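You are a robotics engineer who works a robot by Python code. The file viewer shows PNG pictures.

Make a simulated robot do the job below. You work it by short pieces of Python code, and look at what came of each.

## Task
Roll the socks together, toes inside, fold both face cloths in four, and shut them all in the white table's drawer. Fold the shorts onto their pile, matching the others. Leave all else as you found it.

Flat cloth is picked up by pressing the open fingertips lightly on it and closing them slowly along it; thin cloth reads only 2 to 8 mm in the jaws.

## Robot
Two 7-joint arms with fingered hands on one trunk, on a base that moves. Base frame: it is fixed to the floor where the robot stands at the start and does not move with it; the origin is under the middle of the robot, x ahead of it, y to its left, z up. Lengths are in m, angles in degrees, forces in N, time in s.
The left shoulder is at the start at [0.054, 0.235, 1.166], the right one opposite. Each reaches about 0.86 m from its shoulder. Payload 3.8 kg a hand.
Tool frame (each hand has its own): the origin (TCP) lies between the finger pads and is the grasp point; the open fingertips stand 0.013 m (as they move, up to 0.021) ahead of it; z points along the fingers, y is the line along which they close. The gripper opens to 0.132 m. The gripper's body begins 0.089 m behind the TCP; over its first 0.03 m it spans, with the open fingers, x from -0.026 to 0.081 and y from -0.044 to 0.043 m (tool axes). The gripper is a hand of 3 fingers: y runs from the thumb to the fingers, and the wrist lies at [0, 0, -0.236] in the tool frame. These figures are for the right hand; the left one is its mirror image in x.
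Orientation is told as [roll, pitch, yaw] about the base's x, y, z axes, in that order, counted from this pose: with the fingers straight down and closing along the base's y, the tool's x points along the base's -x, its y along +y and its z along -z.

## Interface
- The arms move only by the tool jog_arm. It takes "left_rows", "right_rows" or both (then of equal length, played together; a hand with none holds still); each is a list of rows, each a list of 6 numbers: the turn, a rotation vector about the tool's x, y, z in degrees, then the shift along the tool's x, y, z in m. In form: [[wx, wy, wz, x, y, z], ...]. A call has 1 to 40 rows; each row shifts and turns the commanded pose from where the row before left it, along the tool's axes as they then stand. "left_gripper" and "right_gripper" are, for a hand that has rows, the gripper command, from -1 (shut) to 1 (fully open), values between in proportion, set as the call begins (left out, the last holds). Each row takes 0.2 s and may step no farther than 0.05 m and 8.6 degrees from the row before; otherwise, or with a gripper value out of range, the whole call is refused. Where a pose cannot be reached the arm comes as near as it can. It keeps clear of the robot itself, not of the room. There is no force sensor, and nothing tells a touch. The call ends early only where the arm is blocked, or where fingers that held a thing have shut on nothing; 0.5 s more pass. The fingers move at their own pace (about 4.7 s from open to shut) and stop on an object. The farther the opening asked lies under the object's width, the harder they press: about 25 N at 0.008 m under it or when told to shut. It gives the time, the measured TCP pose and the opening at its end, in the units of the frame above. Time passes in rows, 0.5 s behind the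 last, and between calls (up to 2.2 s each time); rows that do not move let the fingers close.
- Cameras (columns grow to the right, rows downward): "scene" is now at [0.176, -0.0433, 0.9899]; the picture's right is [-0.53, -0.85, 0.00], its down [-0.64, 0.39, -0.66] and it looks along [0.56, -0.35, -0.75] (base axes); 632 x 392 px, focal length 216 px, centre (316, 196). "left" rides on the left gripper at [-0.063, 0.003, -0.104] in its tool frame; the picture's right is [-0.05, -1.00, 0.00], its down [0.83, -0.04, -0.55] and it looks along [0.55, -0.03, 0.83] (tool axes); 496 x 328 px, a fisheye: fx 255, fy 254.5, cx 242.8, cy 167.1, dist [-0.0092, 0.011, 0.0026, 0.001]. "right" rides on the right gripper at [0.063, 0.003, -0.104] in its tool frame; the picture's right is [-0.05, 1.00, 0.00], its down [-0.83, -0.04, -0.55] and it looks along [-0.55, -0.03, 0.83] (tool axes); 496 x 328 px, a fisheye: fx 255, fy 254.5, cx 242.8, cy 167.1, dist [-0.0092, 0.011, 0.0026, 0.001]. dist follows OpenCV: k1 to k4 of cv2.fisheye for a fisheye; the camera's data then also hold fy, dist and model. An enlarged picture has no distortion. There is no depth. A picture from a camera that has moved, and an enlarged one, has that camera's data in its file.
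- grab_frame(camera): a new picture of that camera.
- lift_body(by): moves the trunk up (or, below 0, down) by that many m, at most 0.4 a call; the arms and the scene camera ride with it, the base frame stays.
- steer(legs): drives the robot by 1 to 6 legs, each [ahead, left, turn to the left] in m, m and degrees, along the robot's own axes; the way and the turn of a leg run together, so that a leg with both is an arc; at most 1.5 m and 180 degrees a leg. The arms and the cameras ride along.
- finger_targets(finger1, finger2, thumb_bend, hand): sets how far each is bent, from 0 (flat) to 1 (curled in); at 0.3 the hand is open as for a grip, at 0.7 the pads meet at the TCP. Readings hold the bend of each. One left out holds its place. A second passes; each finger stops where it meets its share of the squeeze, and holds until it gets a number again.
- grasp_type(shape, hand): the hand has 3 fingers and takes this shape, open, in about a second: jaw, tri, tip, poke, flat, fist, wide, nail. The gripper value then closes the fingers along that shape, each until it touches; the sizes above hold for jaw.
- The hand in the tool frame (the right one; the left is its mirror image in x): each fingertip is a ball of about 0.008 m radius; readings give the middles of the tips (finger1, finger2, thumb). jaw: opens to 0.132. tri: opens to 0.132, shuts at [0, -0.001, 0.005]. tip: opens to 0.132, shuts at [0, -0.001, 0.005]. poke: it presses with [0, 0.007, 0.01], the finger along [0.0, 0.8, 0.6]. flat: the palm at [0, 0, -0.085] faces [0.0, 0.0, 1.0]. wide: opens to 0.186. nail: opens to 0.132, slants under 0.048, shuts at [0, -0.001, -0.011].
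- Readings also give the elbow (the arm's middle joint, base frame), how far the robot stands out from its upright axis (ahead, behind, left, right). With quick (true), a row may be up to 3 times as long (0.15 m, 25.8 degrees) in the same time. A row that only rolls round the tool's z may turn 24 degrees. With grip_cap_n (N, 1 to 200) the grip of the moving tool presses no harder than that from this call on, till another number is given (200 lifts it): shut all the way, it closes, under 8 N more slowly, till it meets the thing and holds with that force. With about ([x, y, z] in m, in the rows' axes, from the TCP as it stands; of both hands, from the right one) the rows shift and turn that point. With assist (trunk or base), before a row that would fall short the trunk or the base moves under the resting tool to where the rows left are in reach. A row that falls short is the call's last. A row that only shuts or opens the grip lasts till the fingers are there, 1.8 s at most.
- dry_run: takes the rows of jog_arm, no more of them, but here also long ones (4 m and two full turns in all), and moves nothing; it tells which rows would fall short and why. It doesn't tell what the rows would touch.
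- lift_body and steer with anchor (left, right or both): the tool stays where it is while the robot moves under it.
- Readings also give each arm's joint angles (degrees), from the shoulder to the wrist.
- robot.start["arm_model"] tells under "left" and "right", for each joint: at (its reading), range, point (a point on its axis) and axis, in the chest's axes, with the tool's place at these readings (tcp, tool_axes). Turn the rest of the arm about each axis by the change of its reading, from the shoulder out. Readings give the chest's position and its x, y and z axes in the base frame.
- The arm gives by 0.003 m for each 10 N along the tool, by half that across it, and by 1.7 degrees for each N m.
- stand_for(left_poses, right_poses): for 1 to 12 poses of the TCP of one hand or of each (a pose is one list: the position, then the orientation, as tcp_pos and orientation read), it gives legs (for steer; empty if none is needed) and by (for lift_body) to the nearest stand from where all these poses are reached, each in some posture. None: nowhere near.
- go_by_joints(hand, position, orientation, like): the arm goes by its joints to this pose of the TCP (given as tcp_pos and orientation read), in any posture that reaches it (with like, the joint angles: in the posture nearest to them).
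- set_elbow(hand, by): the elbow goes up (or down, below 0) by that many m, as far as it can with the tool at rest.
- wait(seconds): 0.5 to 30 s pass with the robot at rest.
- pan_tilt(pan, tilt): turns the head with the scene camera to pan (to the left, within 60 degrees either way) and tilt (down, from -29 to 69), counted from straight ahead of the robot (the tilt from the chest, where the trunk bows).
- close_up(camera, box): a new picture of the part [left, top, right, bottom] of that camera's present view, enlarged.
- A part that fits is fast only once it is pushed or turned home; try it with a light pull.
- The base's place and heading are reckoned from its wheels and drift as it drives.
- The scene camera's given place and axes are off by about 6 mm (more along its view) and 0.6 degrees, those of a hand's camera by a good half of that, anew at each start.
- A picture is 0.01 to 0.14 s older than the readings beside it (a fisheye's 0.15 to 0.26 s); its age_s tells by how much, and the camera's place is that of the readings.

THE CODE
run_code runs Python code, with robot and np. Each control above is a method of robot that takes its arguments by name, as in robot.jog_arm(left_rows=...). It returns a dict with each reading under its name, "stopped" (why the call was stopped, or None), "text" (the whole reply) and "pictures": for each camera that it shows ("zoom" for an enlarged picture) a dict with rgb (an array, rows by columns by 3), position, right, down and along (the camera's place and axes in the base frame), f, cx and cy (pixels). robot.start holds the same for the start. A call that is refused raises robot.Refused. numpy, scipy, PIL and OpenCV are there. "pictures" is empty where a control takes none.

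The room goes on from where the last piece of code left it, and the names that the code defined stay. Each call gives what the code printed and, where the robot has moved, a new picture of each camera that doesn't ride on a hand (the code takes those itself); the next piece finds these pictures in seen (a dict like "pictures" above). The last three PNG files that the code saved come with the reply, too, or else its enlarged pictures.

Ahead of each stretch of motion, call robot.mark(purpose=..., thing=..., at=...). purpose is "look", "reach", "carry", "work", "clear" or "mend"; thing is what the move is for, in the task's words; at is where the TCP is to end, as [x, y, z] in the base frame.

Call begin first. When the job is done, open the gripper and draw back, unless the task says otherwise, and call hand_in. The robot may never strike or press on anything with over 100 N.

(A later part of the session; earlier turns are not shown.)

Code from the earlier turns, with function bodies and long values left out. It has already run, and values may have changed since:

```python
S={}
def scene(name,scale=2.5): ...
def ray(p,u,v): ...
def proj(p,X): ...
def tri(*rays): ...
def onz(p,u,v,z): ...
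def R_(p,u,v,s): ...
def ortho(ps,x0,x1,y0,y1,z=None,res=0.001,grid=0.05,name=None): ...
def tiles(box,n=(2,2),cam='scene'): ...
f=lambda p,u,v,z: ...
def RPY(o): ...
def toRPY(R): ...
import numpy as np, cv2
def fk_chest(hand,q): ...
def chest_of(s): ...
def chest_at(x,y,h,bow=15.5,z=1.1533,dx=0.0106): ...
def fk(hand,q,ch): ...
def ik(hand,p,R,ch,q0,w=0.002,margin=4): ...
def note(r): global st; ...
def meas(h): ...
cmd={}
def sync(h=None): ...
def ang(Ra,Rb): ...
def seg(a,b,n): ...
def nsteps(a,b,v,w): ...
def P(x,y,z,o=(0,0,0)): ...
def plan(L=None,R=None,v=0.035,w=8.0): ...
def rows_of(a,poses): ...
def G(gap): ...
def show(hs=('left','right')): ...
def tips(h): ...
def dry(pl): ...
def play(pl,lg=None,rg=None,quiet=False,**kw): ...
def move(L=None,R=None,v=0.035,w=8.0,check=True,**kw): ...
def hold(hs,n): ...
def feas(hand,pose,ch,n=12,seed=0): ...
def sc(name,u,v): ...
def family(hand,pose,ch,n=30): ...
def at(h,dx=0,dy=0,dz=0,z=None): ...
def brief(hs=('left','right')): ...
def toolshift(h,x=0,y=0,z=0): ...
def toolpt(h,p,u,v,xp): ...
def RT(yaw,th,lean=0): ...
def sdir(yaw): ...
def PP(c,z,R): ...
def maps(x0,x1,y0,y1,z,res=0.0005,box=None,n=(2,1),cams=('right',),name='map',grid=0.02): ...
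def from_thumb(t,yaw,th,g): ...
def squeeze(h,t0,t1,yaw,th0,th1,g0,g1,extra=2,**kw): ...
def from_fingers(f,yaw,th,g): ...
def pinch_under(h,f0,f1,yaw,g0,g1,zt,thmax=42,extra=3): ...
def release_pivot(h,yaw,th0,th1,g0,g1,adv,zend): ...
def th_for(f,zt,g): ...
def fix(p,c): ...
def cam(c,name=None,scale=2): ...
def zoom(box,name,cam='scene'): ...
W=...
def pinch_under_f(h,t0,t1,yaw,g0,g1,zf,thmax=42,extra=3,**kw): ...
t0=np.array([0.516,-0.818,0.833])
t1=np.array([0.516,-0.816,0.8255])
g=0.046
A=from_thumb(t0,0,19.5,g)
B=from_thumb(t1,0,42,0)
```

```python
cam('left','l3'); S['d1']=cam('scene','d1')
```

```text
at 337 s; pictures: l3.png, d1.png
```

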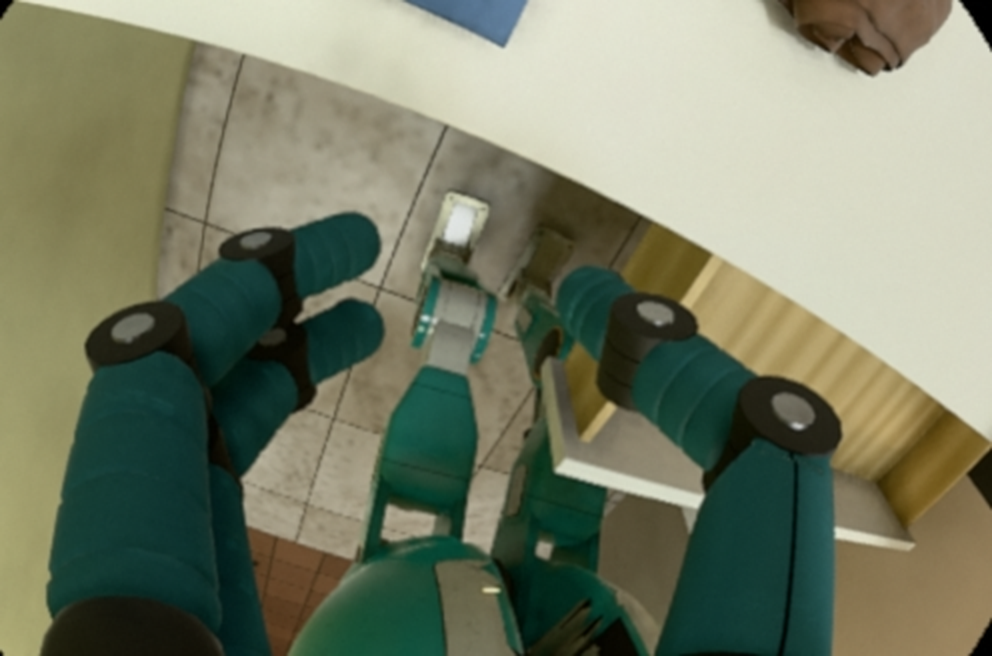

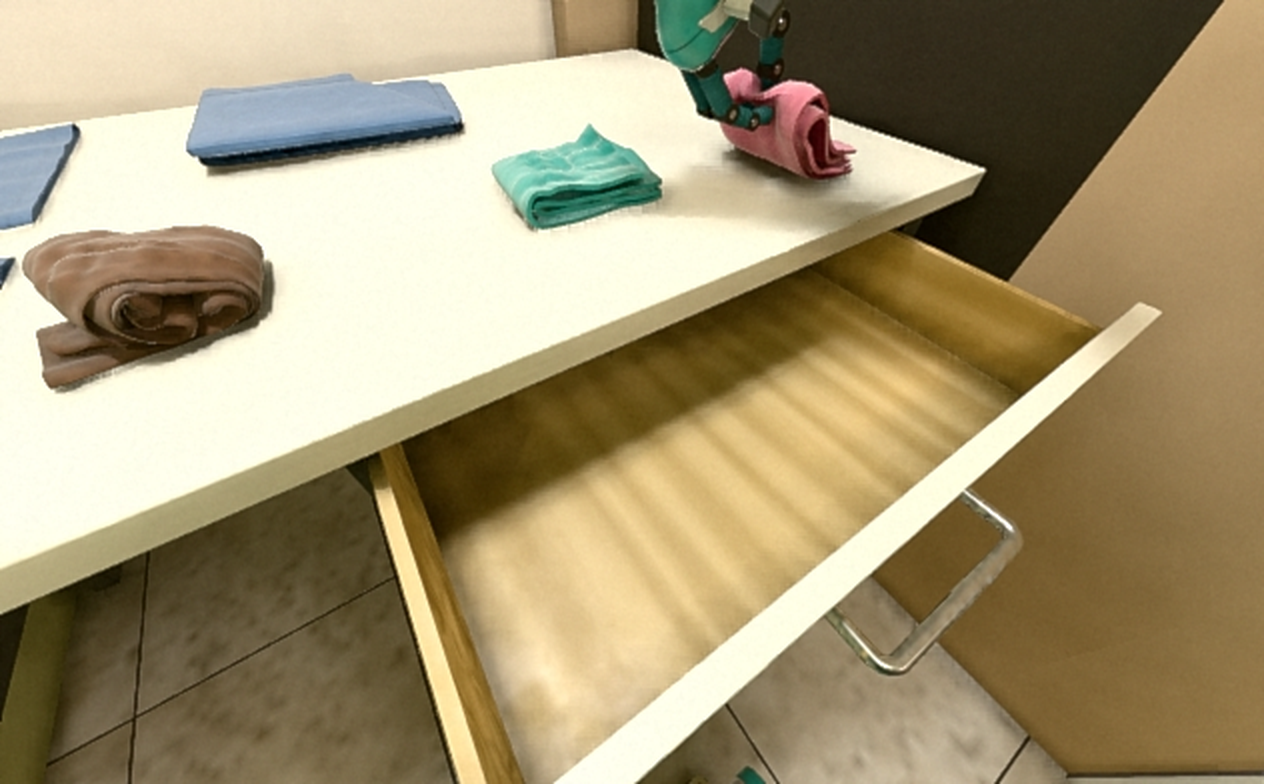

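```python
l3=S['l3'];d1=S['d1']
print('front top right outer',tri(R_(l3,912,547,2),R_(d1,1161,314,2)))
print('right wall top at front',tri(R_(l3,907,525,2),R_(d1,1100,329,2)))
def onplane(r,ax,val):
    o_,d_=r; return o_+d_*(val-o_[ax])/d_[ax]
print('floor corner (left cam, x=.187)',onplane(R_(l3,876,482,2),0,0.187))
for yy in (-0.93,-0.945): print('floor line scene',onplane(R_(d1,830,279,2),1,yy),onplane(R_(d1,1020,393,2),1,yy),'wall top',onplane(R_(d1,895,233,2),1,yy))
print('left wall top',onplane(R_(l3,585,438,2),0,0.187),'front top left',onplane(R_(l3,560,458,2),0,0.187))
print('left wall scene',onplane(R_(d1,400,447,2),2,0.745),onplane(R_(d1,480,783,2),2,0.745),'floor',onplane(R_(d1,445,560,2),2,0.655))
W=[P(0.50,-0.79,0.935,RT(0,45)),P(0.38,-0.79,0.93,RT(0,35)),P(0.295,-0.80,0.87,RT(0,30)),P(0.285,-0.83,0.775,RT(0,40)),P(0.285,-0.80,0.72,RT(0,45)),P(0.285,-0.785,0.682,RT(0,42))]
dry(plan(R=W,v=0.025))
```

```text
front top right outer (array([ 0.1668, -0.9657,  0.7658]), [0.0062, 0.0062])
right wall top at front (array([ 0.1881, -0.9351,  0.7456]), [0.0033, 0.0033])
floor corner (left cam, x=.187) [ 0.187  -0.9203  0.6623]
floor line scene [ 0.4425 -0.93    0.6573] [ 0.1957 -0.93    0.6523] wall top [ 0.3891 -0.93    0.7466]
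floor line scene [ 0.4504 -0.945   0.6475] [ 0.1964 -0.945   0.6423] wall top [ 0.3954 -0.945   0.7395]
left wall top [ 0.187  -0.3628  0.7415] front top left [ 0.187  -0.3352  0.7734]
left wall scene [ 0.404  -0.3868  0.745 ] [ 0.2095 -0.3695  0.745 ] floor [ 0.3606 -0.3745  0.655 ]
DRY(23): every row is in reach
at 337 s; pictures: scene
```

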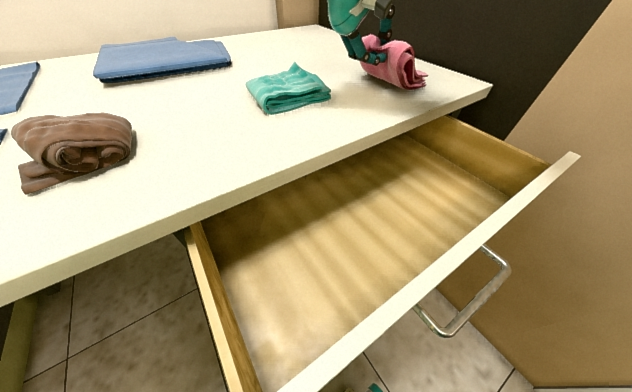

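```python
move(R=[P(0.50,-0.80,0.935,RT(0,45)),P(0.38,-0.81,0.935,RT(0,36)),P(0.292,-0.825,0.915,RT(0,30)),P(0.292,-0.835,0.79,RT(0,42))],v=0.022)
cam('right','r3'); Z=zoom([330,60,600,228],'z')
```

```text
DRY(21): every row is in reach
right tcp [ 0.2907 -0.8351  0.7896] rpy [-41.9, -0.1, -0.2] err [-0.0013 -0.0001 -0.0004] 0.2 gap 0.0005 bend [0.71, 0.71, 0.67] q [67.6, 83.4, -92.3, 131.3, 47.2, -98.3, -13.8] elb [0.198, -0.9028, 1.1382]
t 341.7 base [0.0015, -0.3748, 0.0] out [0.46, 0.28, 0.51, 0.6] chest [0.01, -0.3762, 1.1518] stopped None
at 342 s; pictures: scene, r3.png, z.png
```

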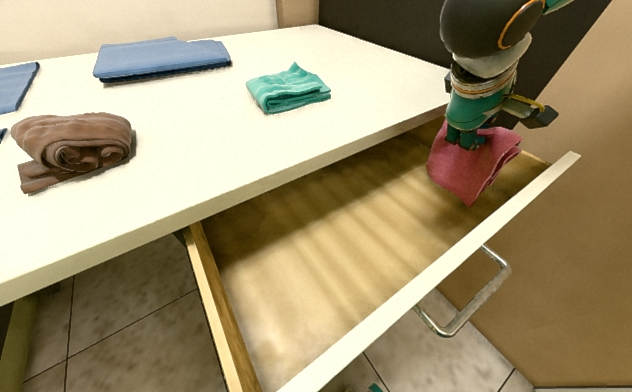

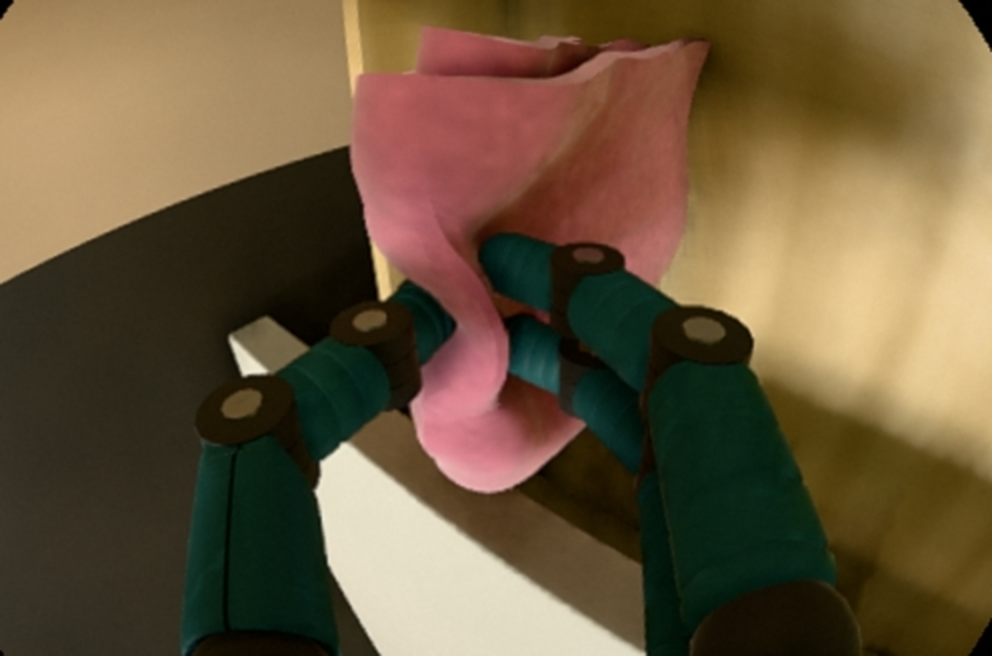

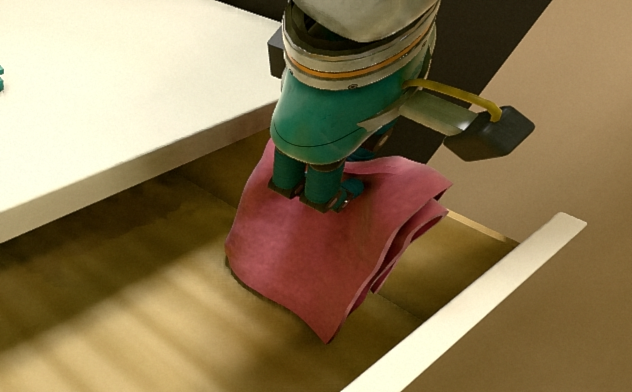

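```python
move(R=[P(0.294,-0.868,0.785,RT(0,45)),P(0.296,-0.862,0.764,RT(0,46)),P(0.302,-0.822,0.738,RT(0,46)),P(0.308,-0.785,0.703,RT(0,45)),P(0.308,-0.768,0.684,RT(0,42))],v=0.013)
cam('right','r3'); Z=zoom([330,60,600,228],'z')
```

```text
DRY(15): every row is in reach
right tcp [ 0.3071 -0.769   0.6849] rpy [-42.1, 0.1, 0.0] err [-0.0009 -0.001   0.0009] 0.1 gap 0.0005 bend [0.71, 0.71, 0.67] q [61.6, 60.9, -93.8, 113.6, 43.0, -99.1, -7.6] elb [0.2478, -0.8439, 1.0369]
t 346.3 base [0.0015, -0.3748, 0.0] out [0.46, 0.28, 0.51, 0.54] chest [0.0095, -0.3762, 1.1524] stopped None
at 346 s; pictures: scene, r3.png, z.png
```

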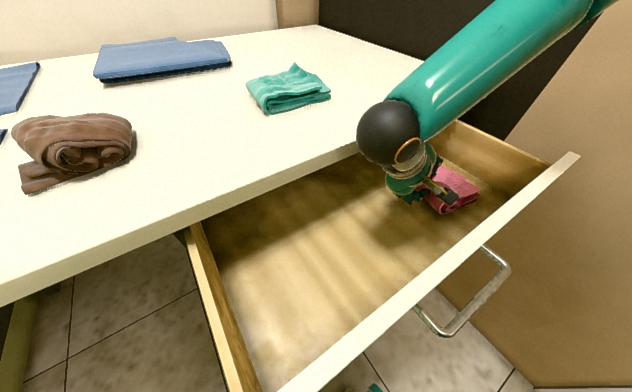

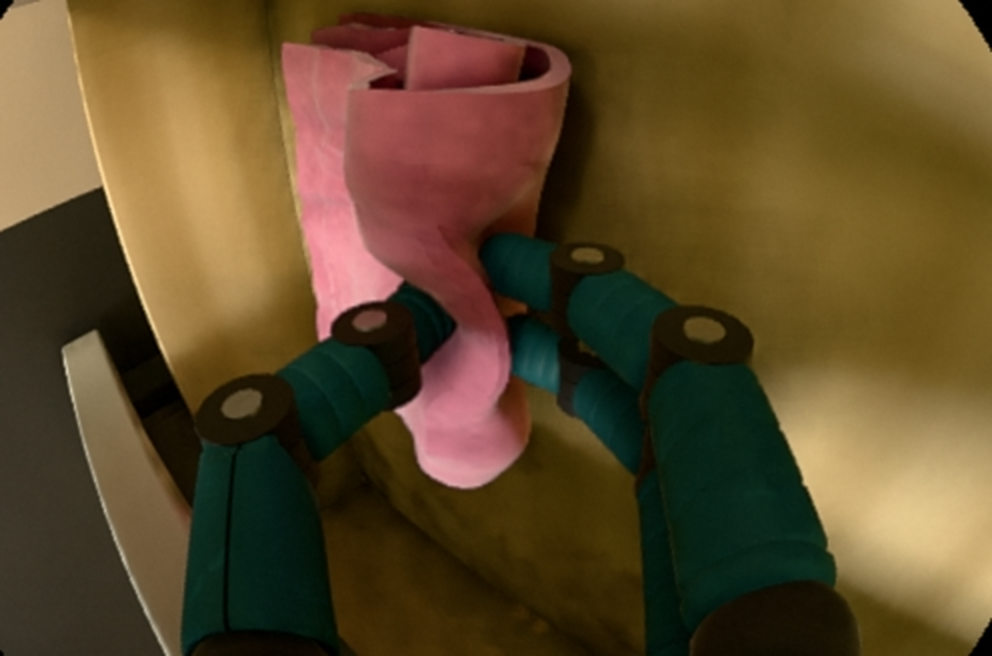

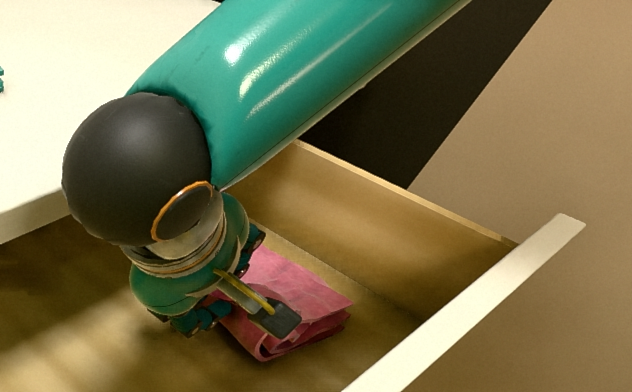

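```python
import inspect
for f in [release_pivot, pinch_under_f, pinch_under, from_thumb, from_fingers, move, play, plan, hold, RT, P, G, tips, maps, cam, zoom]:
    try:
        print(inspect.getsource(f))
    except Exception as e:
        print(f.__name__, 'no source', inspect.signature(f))
brief(['left','right'])
cam('scene','sc'); cam('right','rh')
```

```text
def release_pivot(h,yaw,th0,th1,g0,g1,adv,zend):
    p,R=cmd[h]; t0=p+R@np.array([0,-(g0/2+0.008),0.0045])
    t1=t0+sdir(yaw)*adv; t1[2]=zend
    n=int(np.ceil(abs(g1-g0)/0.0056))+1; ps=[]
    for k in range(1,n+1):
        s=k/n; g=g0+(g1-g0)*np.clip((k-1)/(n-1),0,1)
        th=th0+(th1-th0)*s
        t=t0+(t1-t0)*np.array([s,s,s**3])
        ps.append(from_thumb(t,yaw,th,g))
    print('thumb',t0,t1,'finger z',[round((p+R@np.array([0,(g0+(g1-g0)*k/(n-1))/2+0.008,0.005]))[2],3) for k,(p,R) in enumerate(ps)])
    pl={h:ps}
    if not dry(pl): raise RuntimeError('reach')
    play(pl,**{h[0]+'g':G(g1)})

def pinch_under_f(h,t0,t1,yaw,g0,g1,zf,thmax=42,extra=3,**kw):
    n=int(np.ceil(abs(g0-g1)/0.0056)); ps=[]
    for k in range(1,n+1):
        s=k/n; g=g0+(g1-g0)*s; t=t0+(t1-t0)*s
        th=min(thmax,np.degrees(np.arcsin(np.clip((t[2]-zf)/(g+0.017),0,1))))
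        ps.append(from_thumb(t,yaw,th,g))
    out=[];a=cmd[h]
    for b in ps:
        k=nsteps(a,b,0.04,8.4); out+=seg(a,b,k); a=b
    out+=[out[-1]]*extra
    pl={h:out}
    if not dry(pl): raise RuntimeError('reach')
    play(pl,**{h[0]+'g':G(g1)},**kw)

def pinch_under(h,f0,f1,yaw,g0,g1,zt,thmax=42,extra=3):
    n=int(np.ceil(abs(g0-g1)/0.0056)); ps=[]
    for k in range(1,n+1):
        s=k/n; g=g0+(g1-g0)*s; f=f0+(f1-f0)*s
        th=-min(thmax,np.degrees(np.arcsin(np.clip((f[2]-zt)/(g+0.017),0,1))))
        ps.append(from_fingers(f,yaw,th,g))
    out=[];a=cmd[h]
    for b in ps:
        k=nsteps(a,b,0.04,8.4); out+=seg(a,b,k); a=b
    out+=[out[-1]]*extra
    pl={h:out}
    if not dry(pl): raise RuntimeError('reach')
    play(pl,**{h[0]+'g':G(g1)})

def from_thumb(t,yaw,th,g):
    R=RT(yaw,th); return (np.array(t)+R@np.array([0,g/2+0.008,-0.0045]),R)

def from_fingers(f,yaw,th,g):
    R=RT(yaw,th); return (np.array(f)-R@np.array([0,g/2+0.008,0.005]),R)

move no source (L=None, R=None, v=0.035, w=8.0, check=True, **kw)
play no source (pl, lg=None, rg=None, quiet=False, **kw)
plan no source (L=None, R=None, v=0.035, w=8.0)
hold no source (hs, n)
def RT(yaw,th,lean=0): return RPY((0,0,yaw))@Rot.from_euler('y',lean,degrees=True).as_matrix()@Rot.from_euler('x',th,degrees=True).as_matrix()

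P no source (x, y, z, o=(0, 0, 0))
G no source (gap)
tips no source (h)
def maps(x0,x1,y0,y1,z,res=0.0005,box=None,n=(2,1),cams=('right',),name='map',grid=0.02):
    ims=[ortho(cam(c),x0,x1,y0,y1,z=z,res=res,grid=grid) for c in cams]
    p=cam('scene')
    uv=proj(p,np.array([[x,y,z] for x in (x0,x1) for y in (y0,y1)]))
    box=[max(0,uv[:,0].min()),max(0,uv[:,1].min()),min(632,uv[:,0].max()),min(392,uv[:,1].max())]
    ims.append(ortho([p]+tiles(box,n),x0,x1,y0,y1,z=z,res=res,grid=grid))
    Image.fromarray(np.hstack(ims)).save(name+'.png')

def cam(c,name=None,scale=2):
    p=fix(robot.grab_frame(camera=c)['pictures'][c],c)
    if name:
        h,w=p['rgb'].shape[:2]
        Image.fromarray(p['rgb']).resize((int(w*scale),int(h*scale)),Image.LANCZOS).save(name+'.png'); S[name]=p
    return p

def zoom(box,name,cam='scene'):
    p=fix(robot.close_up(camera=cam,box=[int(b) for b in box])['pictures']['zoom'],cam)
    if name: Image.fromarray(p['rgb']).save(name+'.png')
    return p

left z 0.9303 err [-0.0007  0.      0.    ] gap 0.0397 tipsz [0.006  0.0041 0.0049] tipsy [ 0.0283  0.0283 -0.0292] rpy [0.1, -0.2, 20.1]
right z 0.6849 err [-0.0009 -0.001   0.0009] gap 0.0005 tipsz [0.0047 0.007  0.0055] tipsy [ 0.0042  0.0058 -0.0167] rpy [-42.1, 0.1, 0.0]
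at 346 s; pictures: sc.png, rh.png
```

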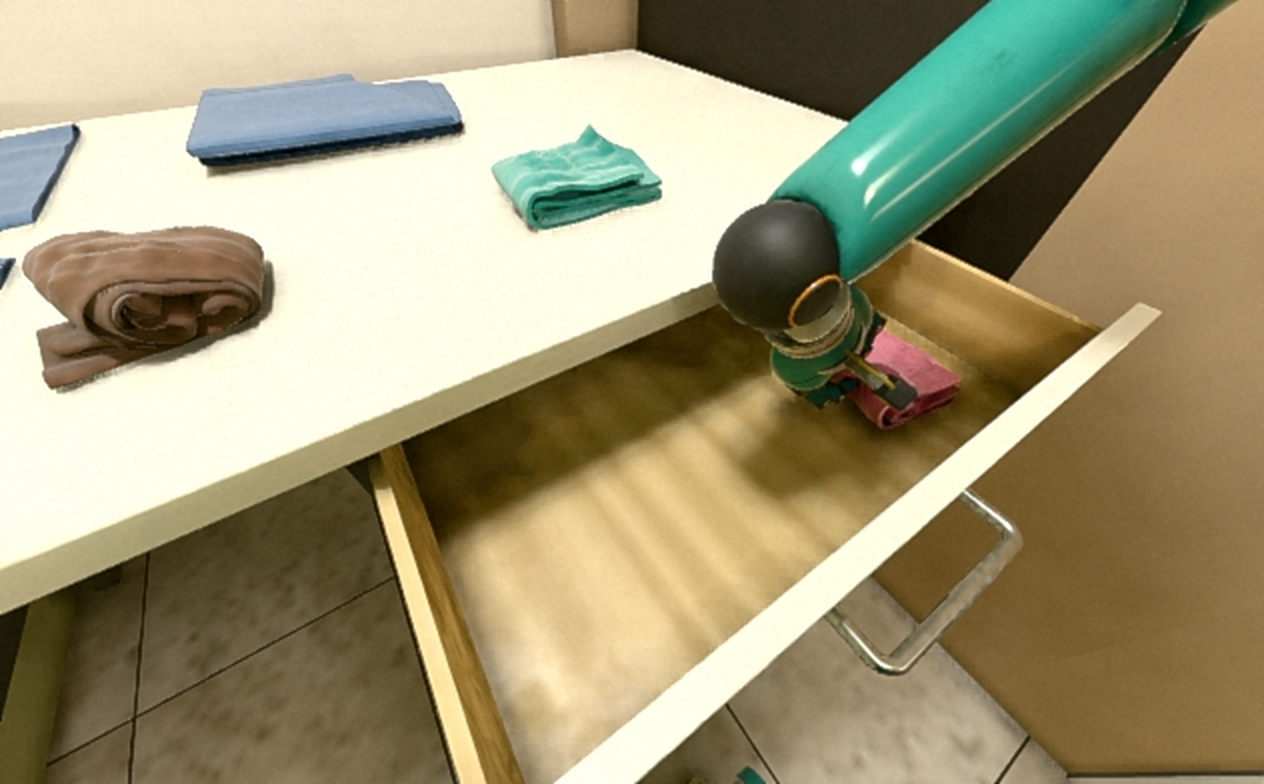

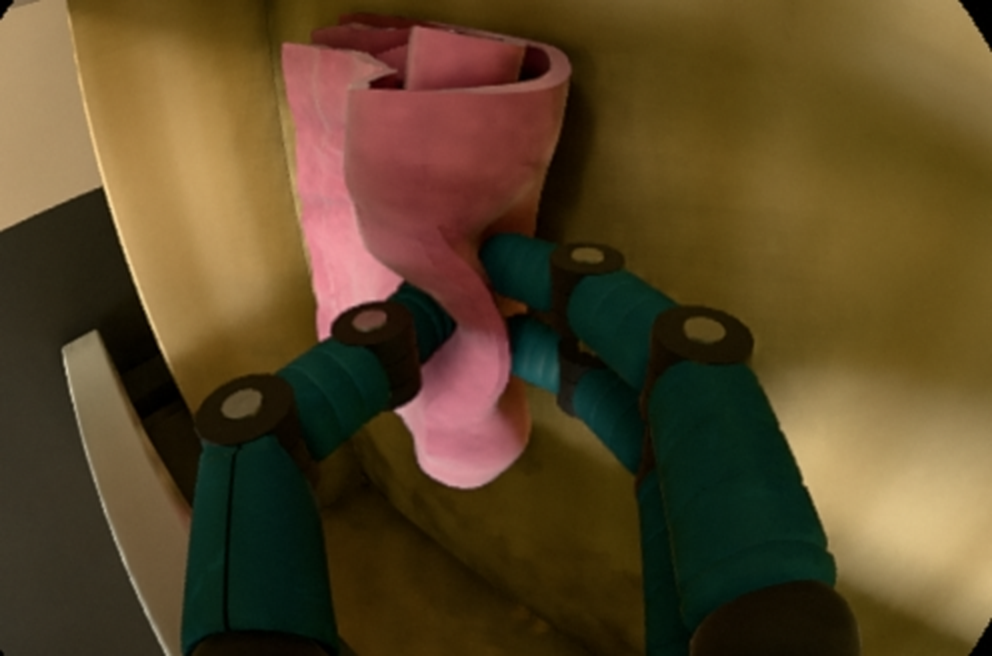

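```python
robot.mark(purpose='clear',thing='pink face cloth',at=[0.30,-0.74,0.74])
release_pivot('right',0,42,5,0.0,0.046,0.008,0.686)
brief(['right'])
p,R=cmd['right']; print(p)
move(R=[P(0.300,p[1]+0.008,0.735,RT(0,8))],v=0.03)
cam('right','rh'); zoom([380,130,520,240],'z')
```

```text
thumb [ 0.308 -0.777  0.686] [ 0.308 -0.769  0.686] finger z [np.float64(0.676), np.float64(0.674), np.float64(0.672), np.float64(0.671), np.float64(0.671), np.float64(0.671), np.float64(0.673), np.float64(0.674), np.float64(0.677), np.float64(0.68)]
DRY(10): every row is in reach
right tcp [ 0.3069 -0.7376  0.6882] rpy [-4.9, -0.1, 0.2] err [-0.0011  0.0001  0.0004] 0.2 gap 0.0462 bend [0.56, 0.56, 0.56] q [56.6, 82.5, -84.8, 120.7, 56.4, -57.5, -25.7] elb [0.1799, -0.9099, 1.1142]
t 348.7 base [0.0015, -0.3748, 0.0] out [0.46, 0.28, 0.51, 0.61] chest [0.0094, -0.3762, 1.1524] stopped None
right z 0.6882 err [-0.0011  0.0001  0.0004] gap 0.0462 tipsz [0.0048 0.006  0.0042] tipsy [ 0.0312  0.0313 -0.0331] rpy [-4.9, -0.1, 0.2]
[ 0.308  -0.7377  0.6878]
DRY(2): every row is in reach
right tcp [ 0.2988 -0.7301  0.7359] rpy [-8.2, -0.1, 0.2] err [-0.0012 -0.0004  0.0009] 0.3 gap 0.0462 bend [0.56, 0.56, 0.56] q [60.0, 86.0, -82.8, 129.5, 57.7, -66.2, -21.8] elb [0.177, -0.913, 1.1371]
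t 349.5 base [0.0014, -0.3748, 0.0] out [0.46, 0.28, 0.51, 0.61] chest [0.0094, -0.3761, 1.1524] stopped None
at 350 s; pictures: scene, rh.png, z.png
```

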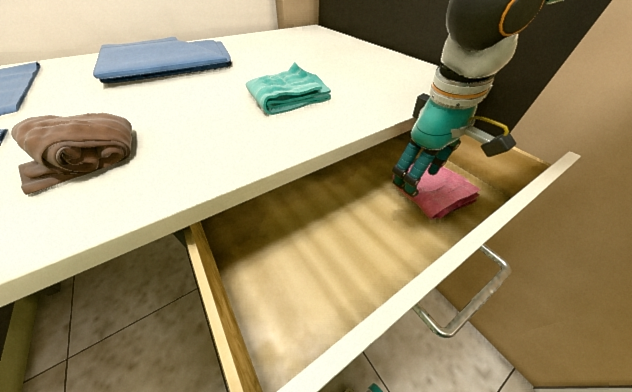

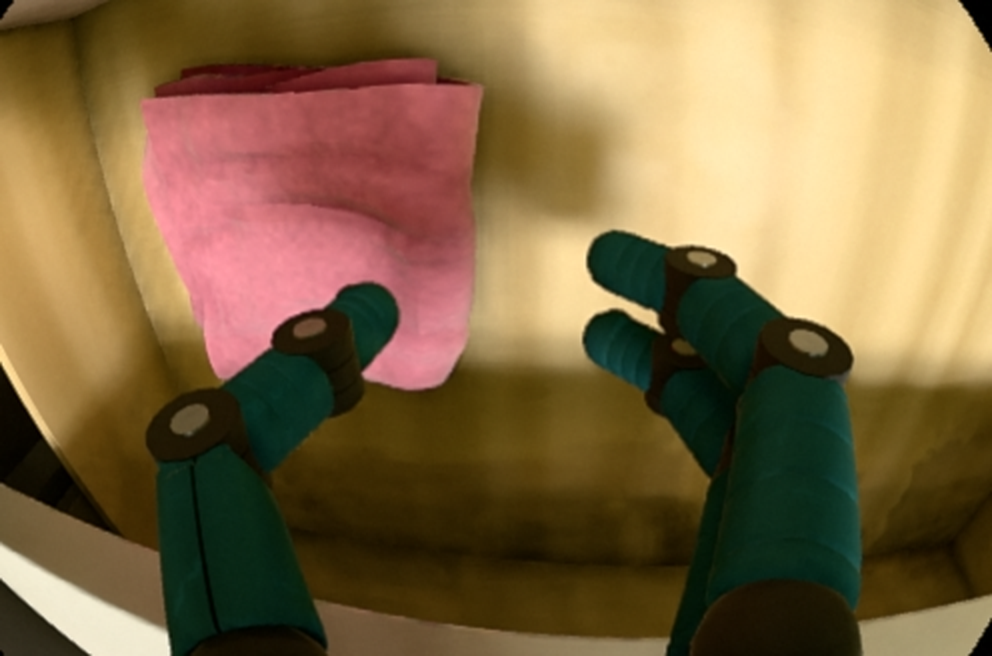

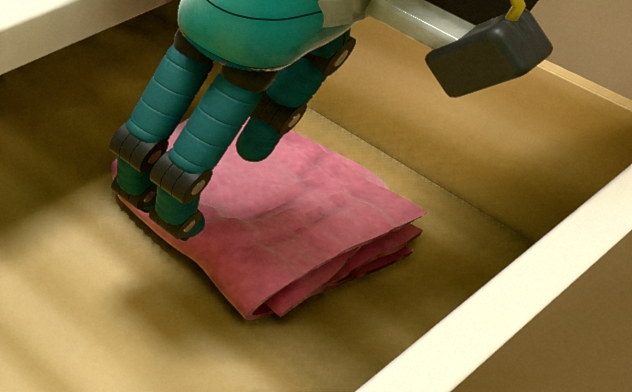

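```python
maps(0.20,0.44,-0.94,-0.66,0.68,res=0.0006,name='map1')
maps(0.46,0.70,-0.76,-0.50,0.832,res=0.0005,cams=(),name='map2')
zoom([235,55,345,125],'z')
```

```text
at 350 s; pictures: map1.png, map2.png, z.png
```

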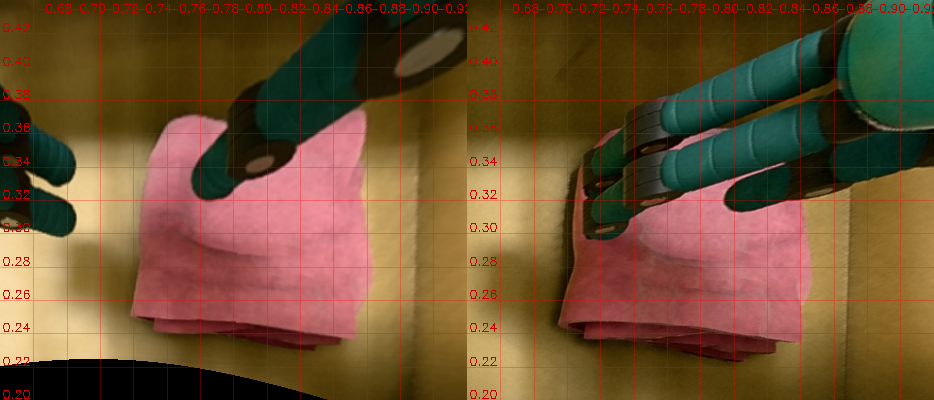

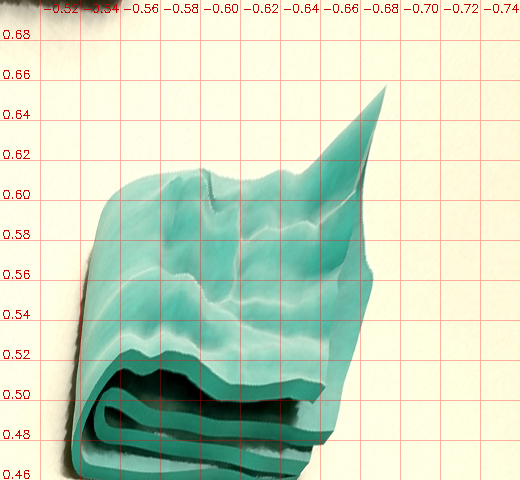

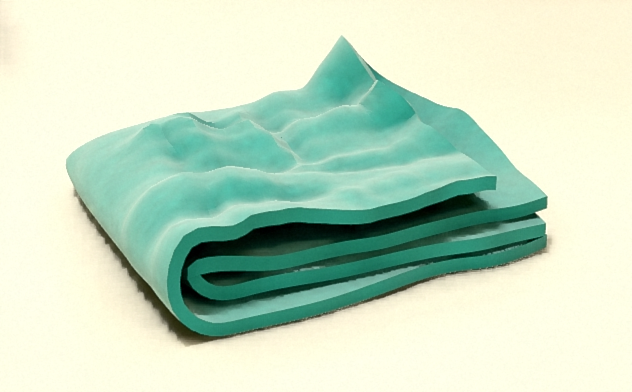

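```python
robot.mark(purpose='reach',thing='teal face cloth',at=[0.577,-0.565,0.825])
hv=from_thumb([0.577,-0.592,0.885],0,20,0.046)
print(hv[0])
move(R=[P(0.303,-0.715,0.835,RT(0,12)),P(0.335,-0.69,0.875,RT(0,14)),P(0.45,-0.62,0.89,RT(0,18)),hv],v=0.042)
maps(0.46,0.70,-0.76,-0.50,0.83,res=0.0005,name='map2')
cam('right','rh')
```

```text
[ 0.577  -0.5613  0.8786]
DRY(13): every row is in reach
right tcp [ 0.5753 -0.5617  0.8799] rpy [-20.0, 0.2, 0.0] err [-0.0017 -0.0004  0.0013] 0.2 gap 0.0462 bend [0.56, 0.56, 0.56] q [95.3, 39.2, -77.0, 70.0, 76.4, -98.4, -39.2] elb [0.3669, -0.691, 1.14]
t 352.7 base [0.0014, -0.3748, 0.0] out [0.63, 0.28, 0.51, 0.39] chest [0.0088, -0.3764, 1.1532] stopped None
at 353 s; pictures: scene, map2.png, rh.png
```

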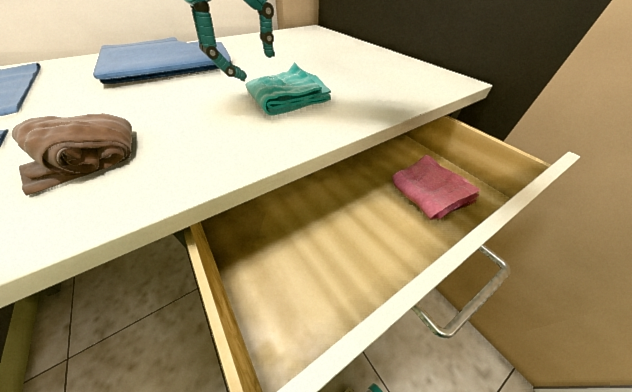

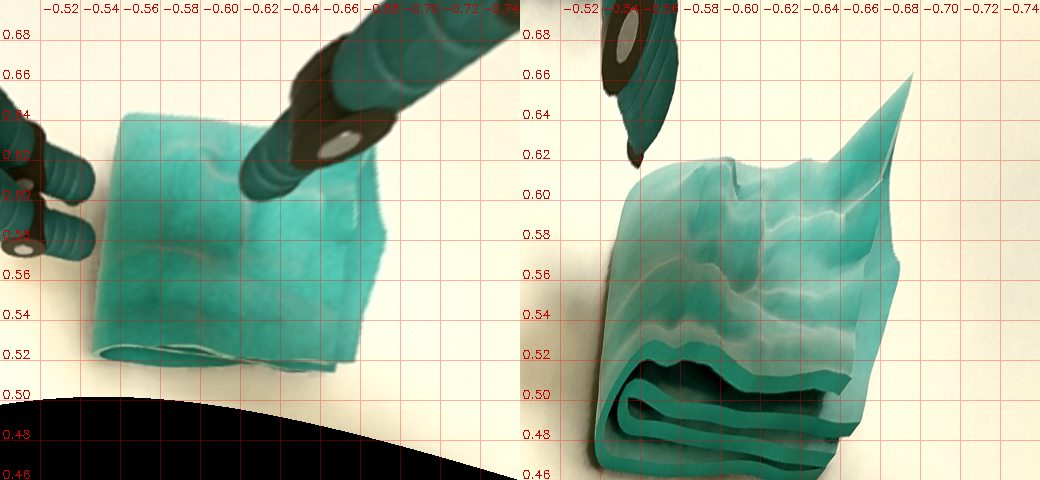

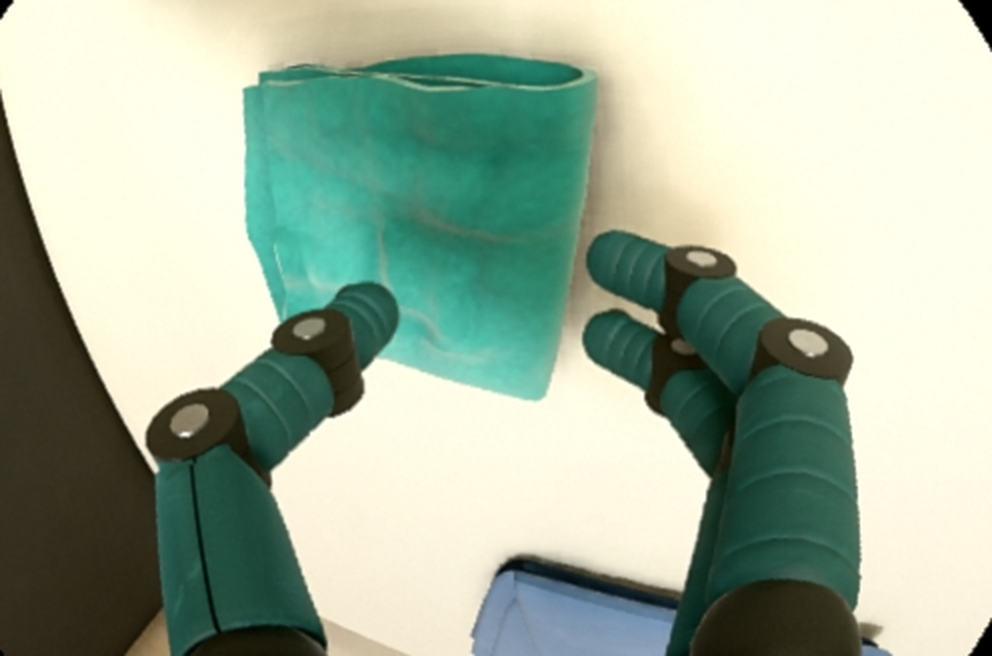

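```python
yw=-4
t0=np.array([0.577,-0.595,0.833]); t1=np.array([0.577,-0.595,0.8255])
move(R=[from_thumb(t0+[0,0,0.012],yw,20,0.046),from_thumb(t0,yw,20,0.046)],v=0.02,quiet=True)
brief(['right'])
pinch_under_f('right',t0,t1,yw,0.046,0.0,0.8115,grip_cap_n=12)
brief(['right'])
cam('right','rh'); zoom([215,35,345,125],'z')
```

```text
DRY(4): every row is in reach
right z 0.8282 err [-0.0009 -0.0006  0.0016] gap 0.0459 tipsz [0.0048 0.0051 0.0042] tipsy [ 0.0312  0.0297 -0.0331] rpy [-20.3, -0.2, -3.9]
DRY(12): every row is in reach
right tcp [ 0.5761 -0.5863  0.8242] rpy [-42.2, 0.0, -4.2] err [-0.0015 -0.0002  0.0007] 0.3 gap 0.0 bend [0.7, 0.71, 0.68] q [94.2, 23.4, -89.6, 50.0, 67.6, -103.7, -38.1] elb [0.372, -0.6101, 1.0981]
t 356.7 base [0.0015, -0.3748, 0.0] out [0.64, 0.28, 0.51, 0.32] chest [0.0096, -0.376, 1.1523] stopped None
right z 0.8242 err [-0.0015 -0.0002  0.0007] gap 0.0 tipsz [0.0067 0.0072 0.0053] tipsy [ 0.0069  0.0058 -0.015 ] rpy [-42.2, 0.0, -4.2]
at 357 s; pictures: scene, rh.png, z.png
```

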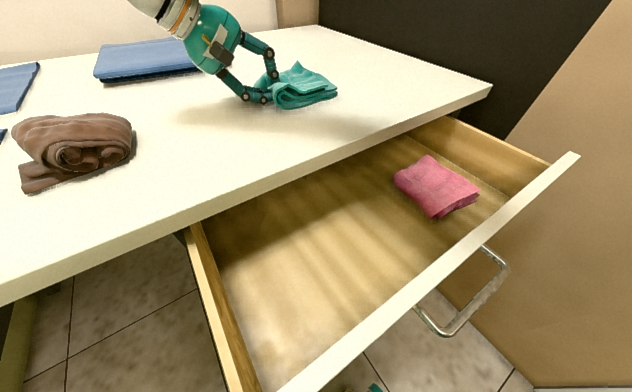

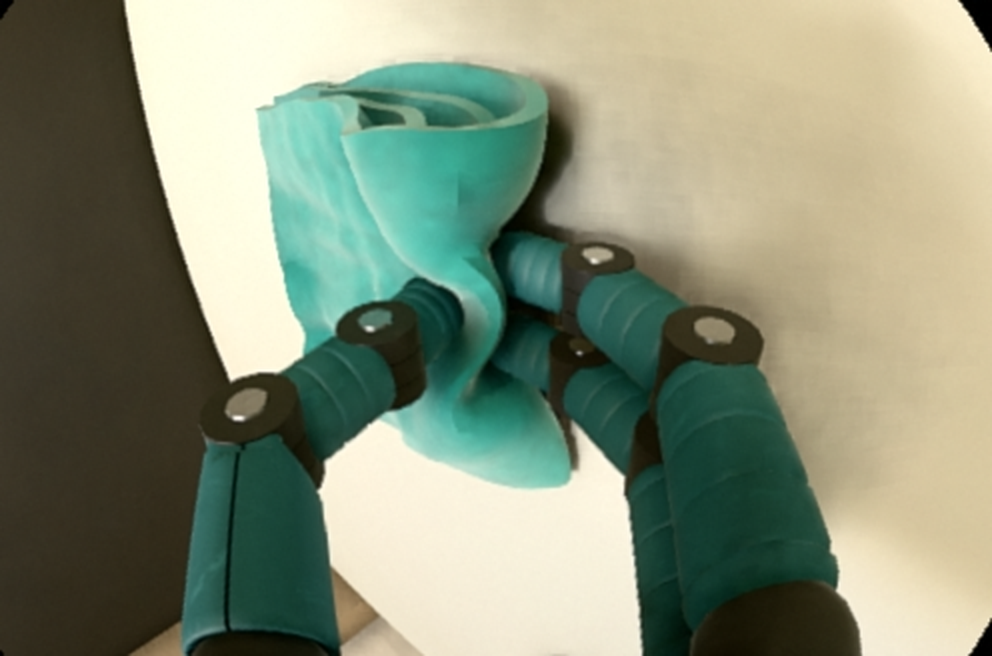

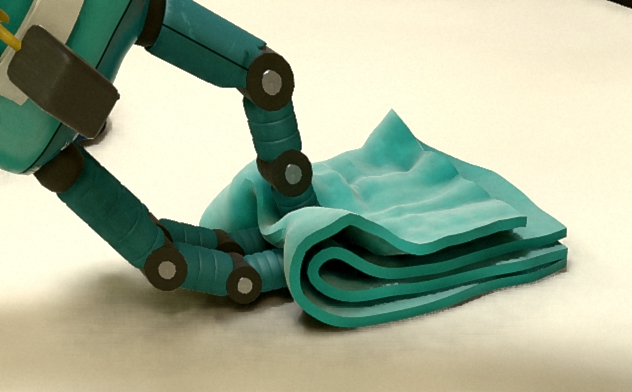

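```python
robot.mark(purpose='carry',thing='teal face cloth',at=[0.308,-0.60,0.684])
p,R=cmd['right']
move(R=[P(p[0],p[1]-0.005,0.875,RT(-3,42)),P(0.555,-0.605,0.935,RT(-2,42)),P(0.40,-0.665,0.94,RT(0,42)),P(0.31,-0.685,0.925,RT(0,44)),P(0.296,-0.69,0.83,RT(0,45))],v=0.028)
brief(['right'])
cam('right','rh'); cam('scene','sc')
```

```text
DRY(19): every row is in reach
right tcp [ 0.295  -0.6903  0.8301] rpy [-45.2, 0.4, -0.2] err [-0.001  -0.0003  0.0001] 0.5 gap 0.0 bend [0.7, 0.71, 0.68] q [105.0, 51.2, -120.0, 132.0, 77.2, -95.7, 15.5] elb [0.3489, -0.7459, 1.1891]
t 360.9 base [0.0015, -0.3748, 0.0] out [0.46, 0.28, 0.51, 0.44] chest [0.0102, -0.3763, 1.1517] stopped None
right z 0.8301 err [-0.001  -0.0003  0.0001] gap 0.0 tipsz [0.0067 0.0053 0.0053] tipsy [ 0.0069  0.0035 -0.015 ] rpy [-45.2, 0.4, -0.2]
at 362 s; pictures: scene, rh.png, sc.png
```

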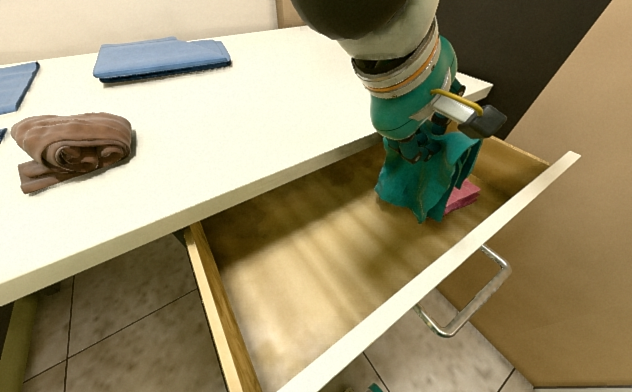

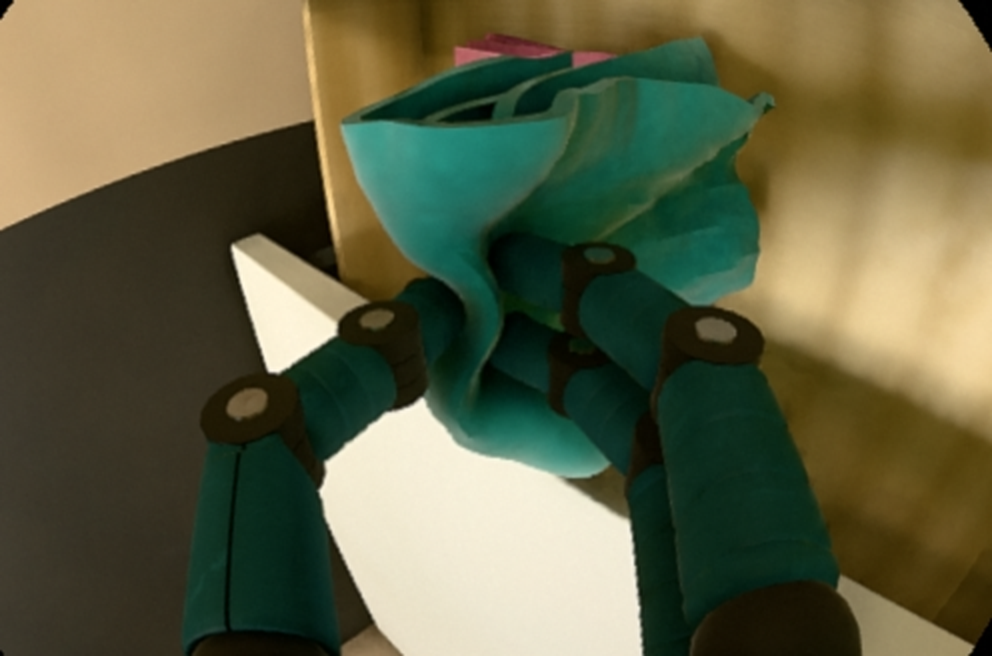

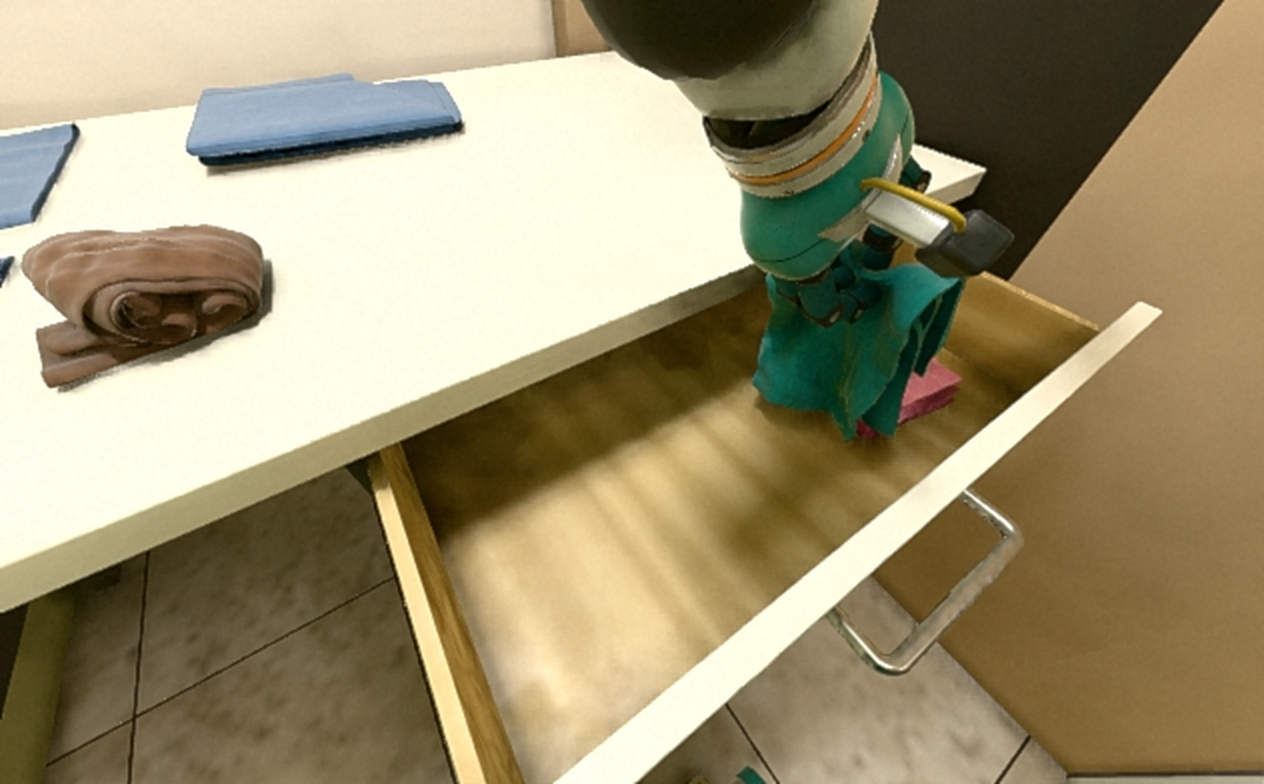

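```python
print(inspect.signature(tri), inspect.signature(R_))
try:
    print(tri([R_(S['rh'],770,98,2),R_(S['sc'],848,440,2)]))
    print(tri([R_(S['rh'],703,38,2),R_(S['sc'],892,434,2)]))
    print(tri([R_(S['rh'],342,124,2),R_(S['sc'],958,277,2)]))
    print(tri([R_(S['rh'],755,282,2),R_(S['sc'],755,385,2)]))
except Exception as e:
    print(e)
    print(tri(R_(S['rh'],770,98,2),R_(S['sc'],848,440,2)))
zoom([360,110,510,235],'z')
```

```text
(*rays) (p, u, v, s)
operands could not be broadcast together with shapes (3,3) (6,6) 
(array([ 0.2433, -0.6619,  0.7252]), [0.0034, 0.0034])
at 364 s; pictures: z.png
```

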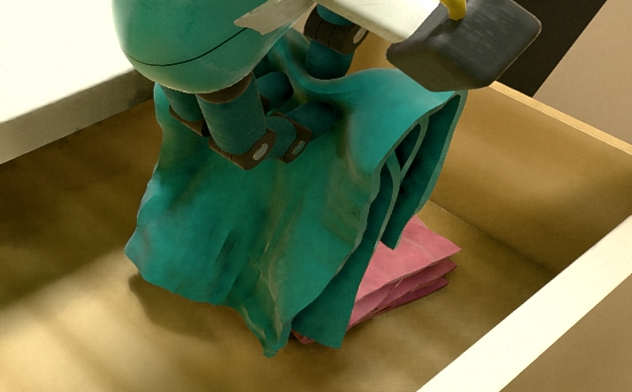

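```python
print(tri(R_(S['rh'],703,38,2),R_(S['sc'],892,434,2)))
print(tri(R_(S['rh'],342,124,2),R_(S['sc'],958,277,2)))
print(tri(R_(S['rh'],755,282,2),R_(S['sc'],755,385,2)))
print(tri(R_(S['rh'],572,52,2),R_(S['sc'],907,388,2)))
```

```text
(array([ 0.2262, -0.6846,  0.7338]), [0.0033, 0.0033])
(array([ 0.2476, -0.7075,  0.8479]), [0.0032, 0.0032])
(array([ 0.3259, -0.66  ,  0.7076]), [0.0032, 0.0032])
(array([ 0.2399, -0.7304,  0.7408]), [0.0027, 0.0027])
at 364 s; pictures: none, as the robot has not moved
```

```python
move(R=[P(0.296,-0.716,0.80,RT(0,45)),P(0.296,-0.714,0.773,RT(0,45)),P(0.297,-0.68,0.762,RT(0,45)),P(0.299,-0.65,0.746,RT(0,45)),P(0.303,-0.62,0.72,RT(0,44)),P(0.307,-0.60,0.697,RT(0,43)),P(0.308,-0.592,0.686,RT(0,42))],v=0.018)
brief(['right'])
cam('right','rh'); cam('scene','sc')
```

```text
DRY(15): every row is in reach
right tcp [ 0.3069 -0.5922  0.6866] rpy [-42.1, -0.1, 0.0] err [-0.0011 -0.0002  0.0006] 0.1 gap 0.0 bend [0.7, 0.71, 0.68] q [88.3, 27.5, -116.8, 103.7, 72.4, -91.0, 15.8] elb [0.36, -0.6498, 1.0619]
t 368.2 base [0.0015, -0.3748, 0.0] out [0.46, 0.28, 0.51, 0.34] chest [0.0093, -0.3761, 1.153] stopped None
right z 0.6866 err [-0.0011 -0.0002  0.0006] gap 0.0 tipsz [0.0067 0.0053 0.0053] tipsy [ 0.0069  0.0035 -0.015 ] rpy [-42.1, -0.1, 0.0]
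at 368 s; pictures: scene, rh.png, sc.png
```

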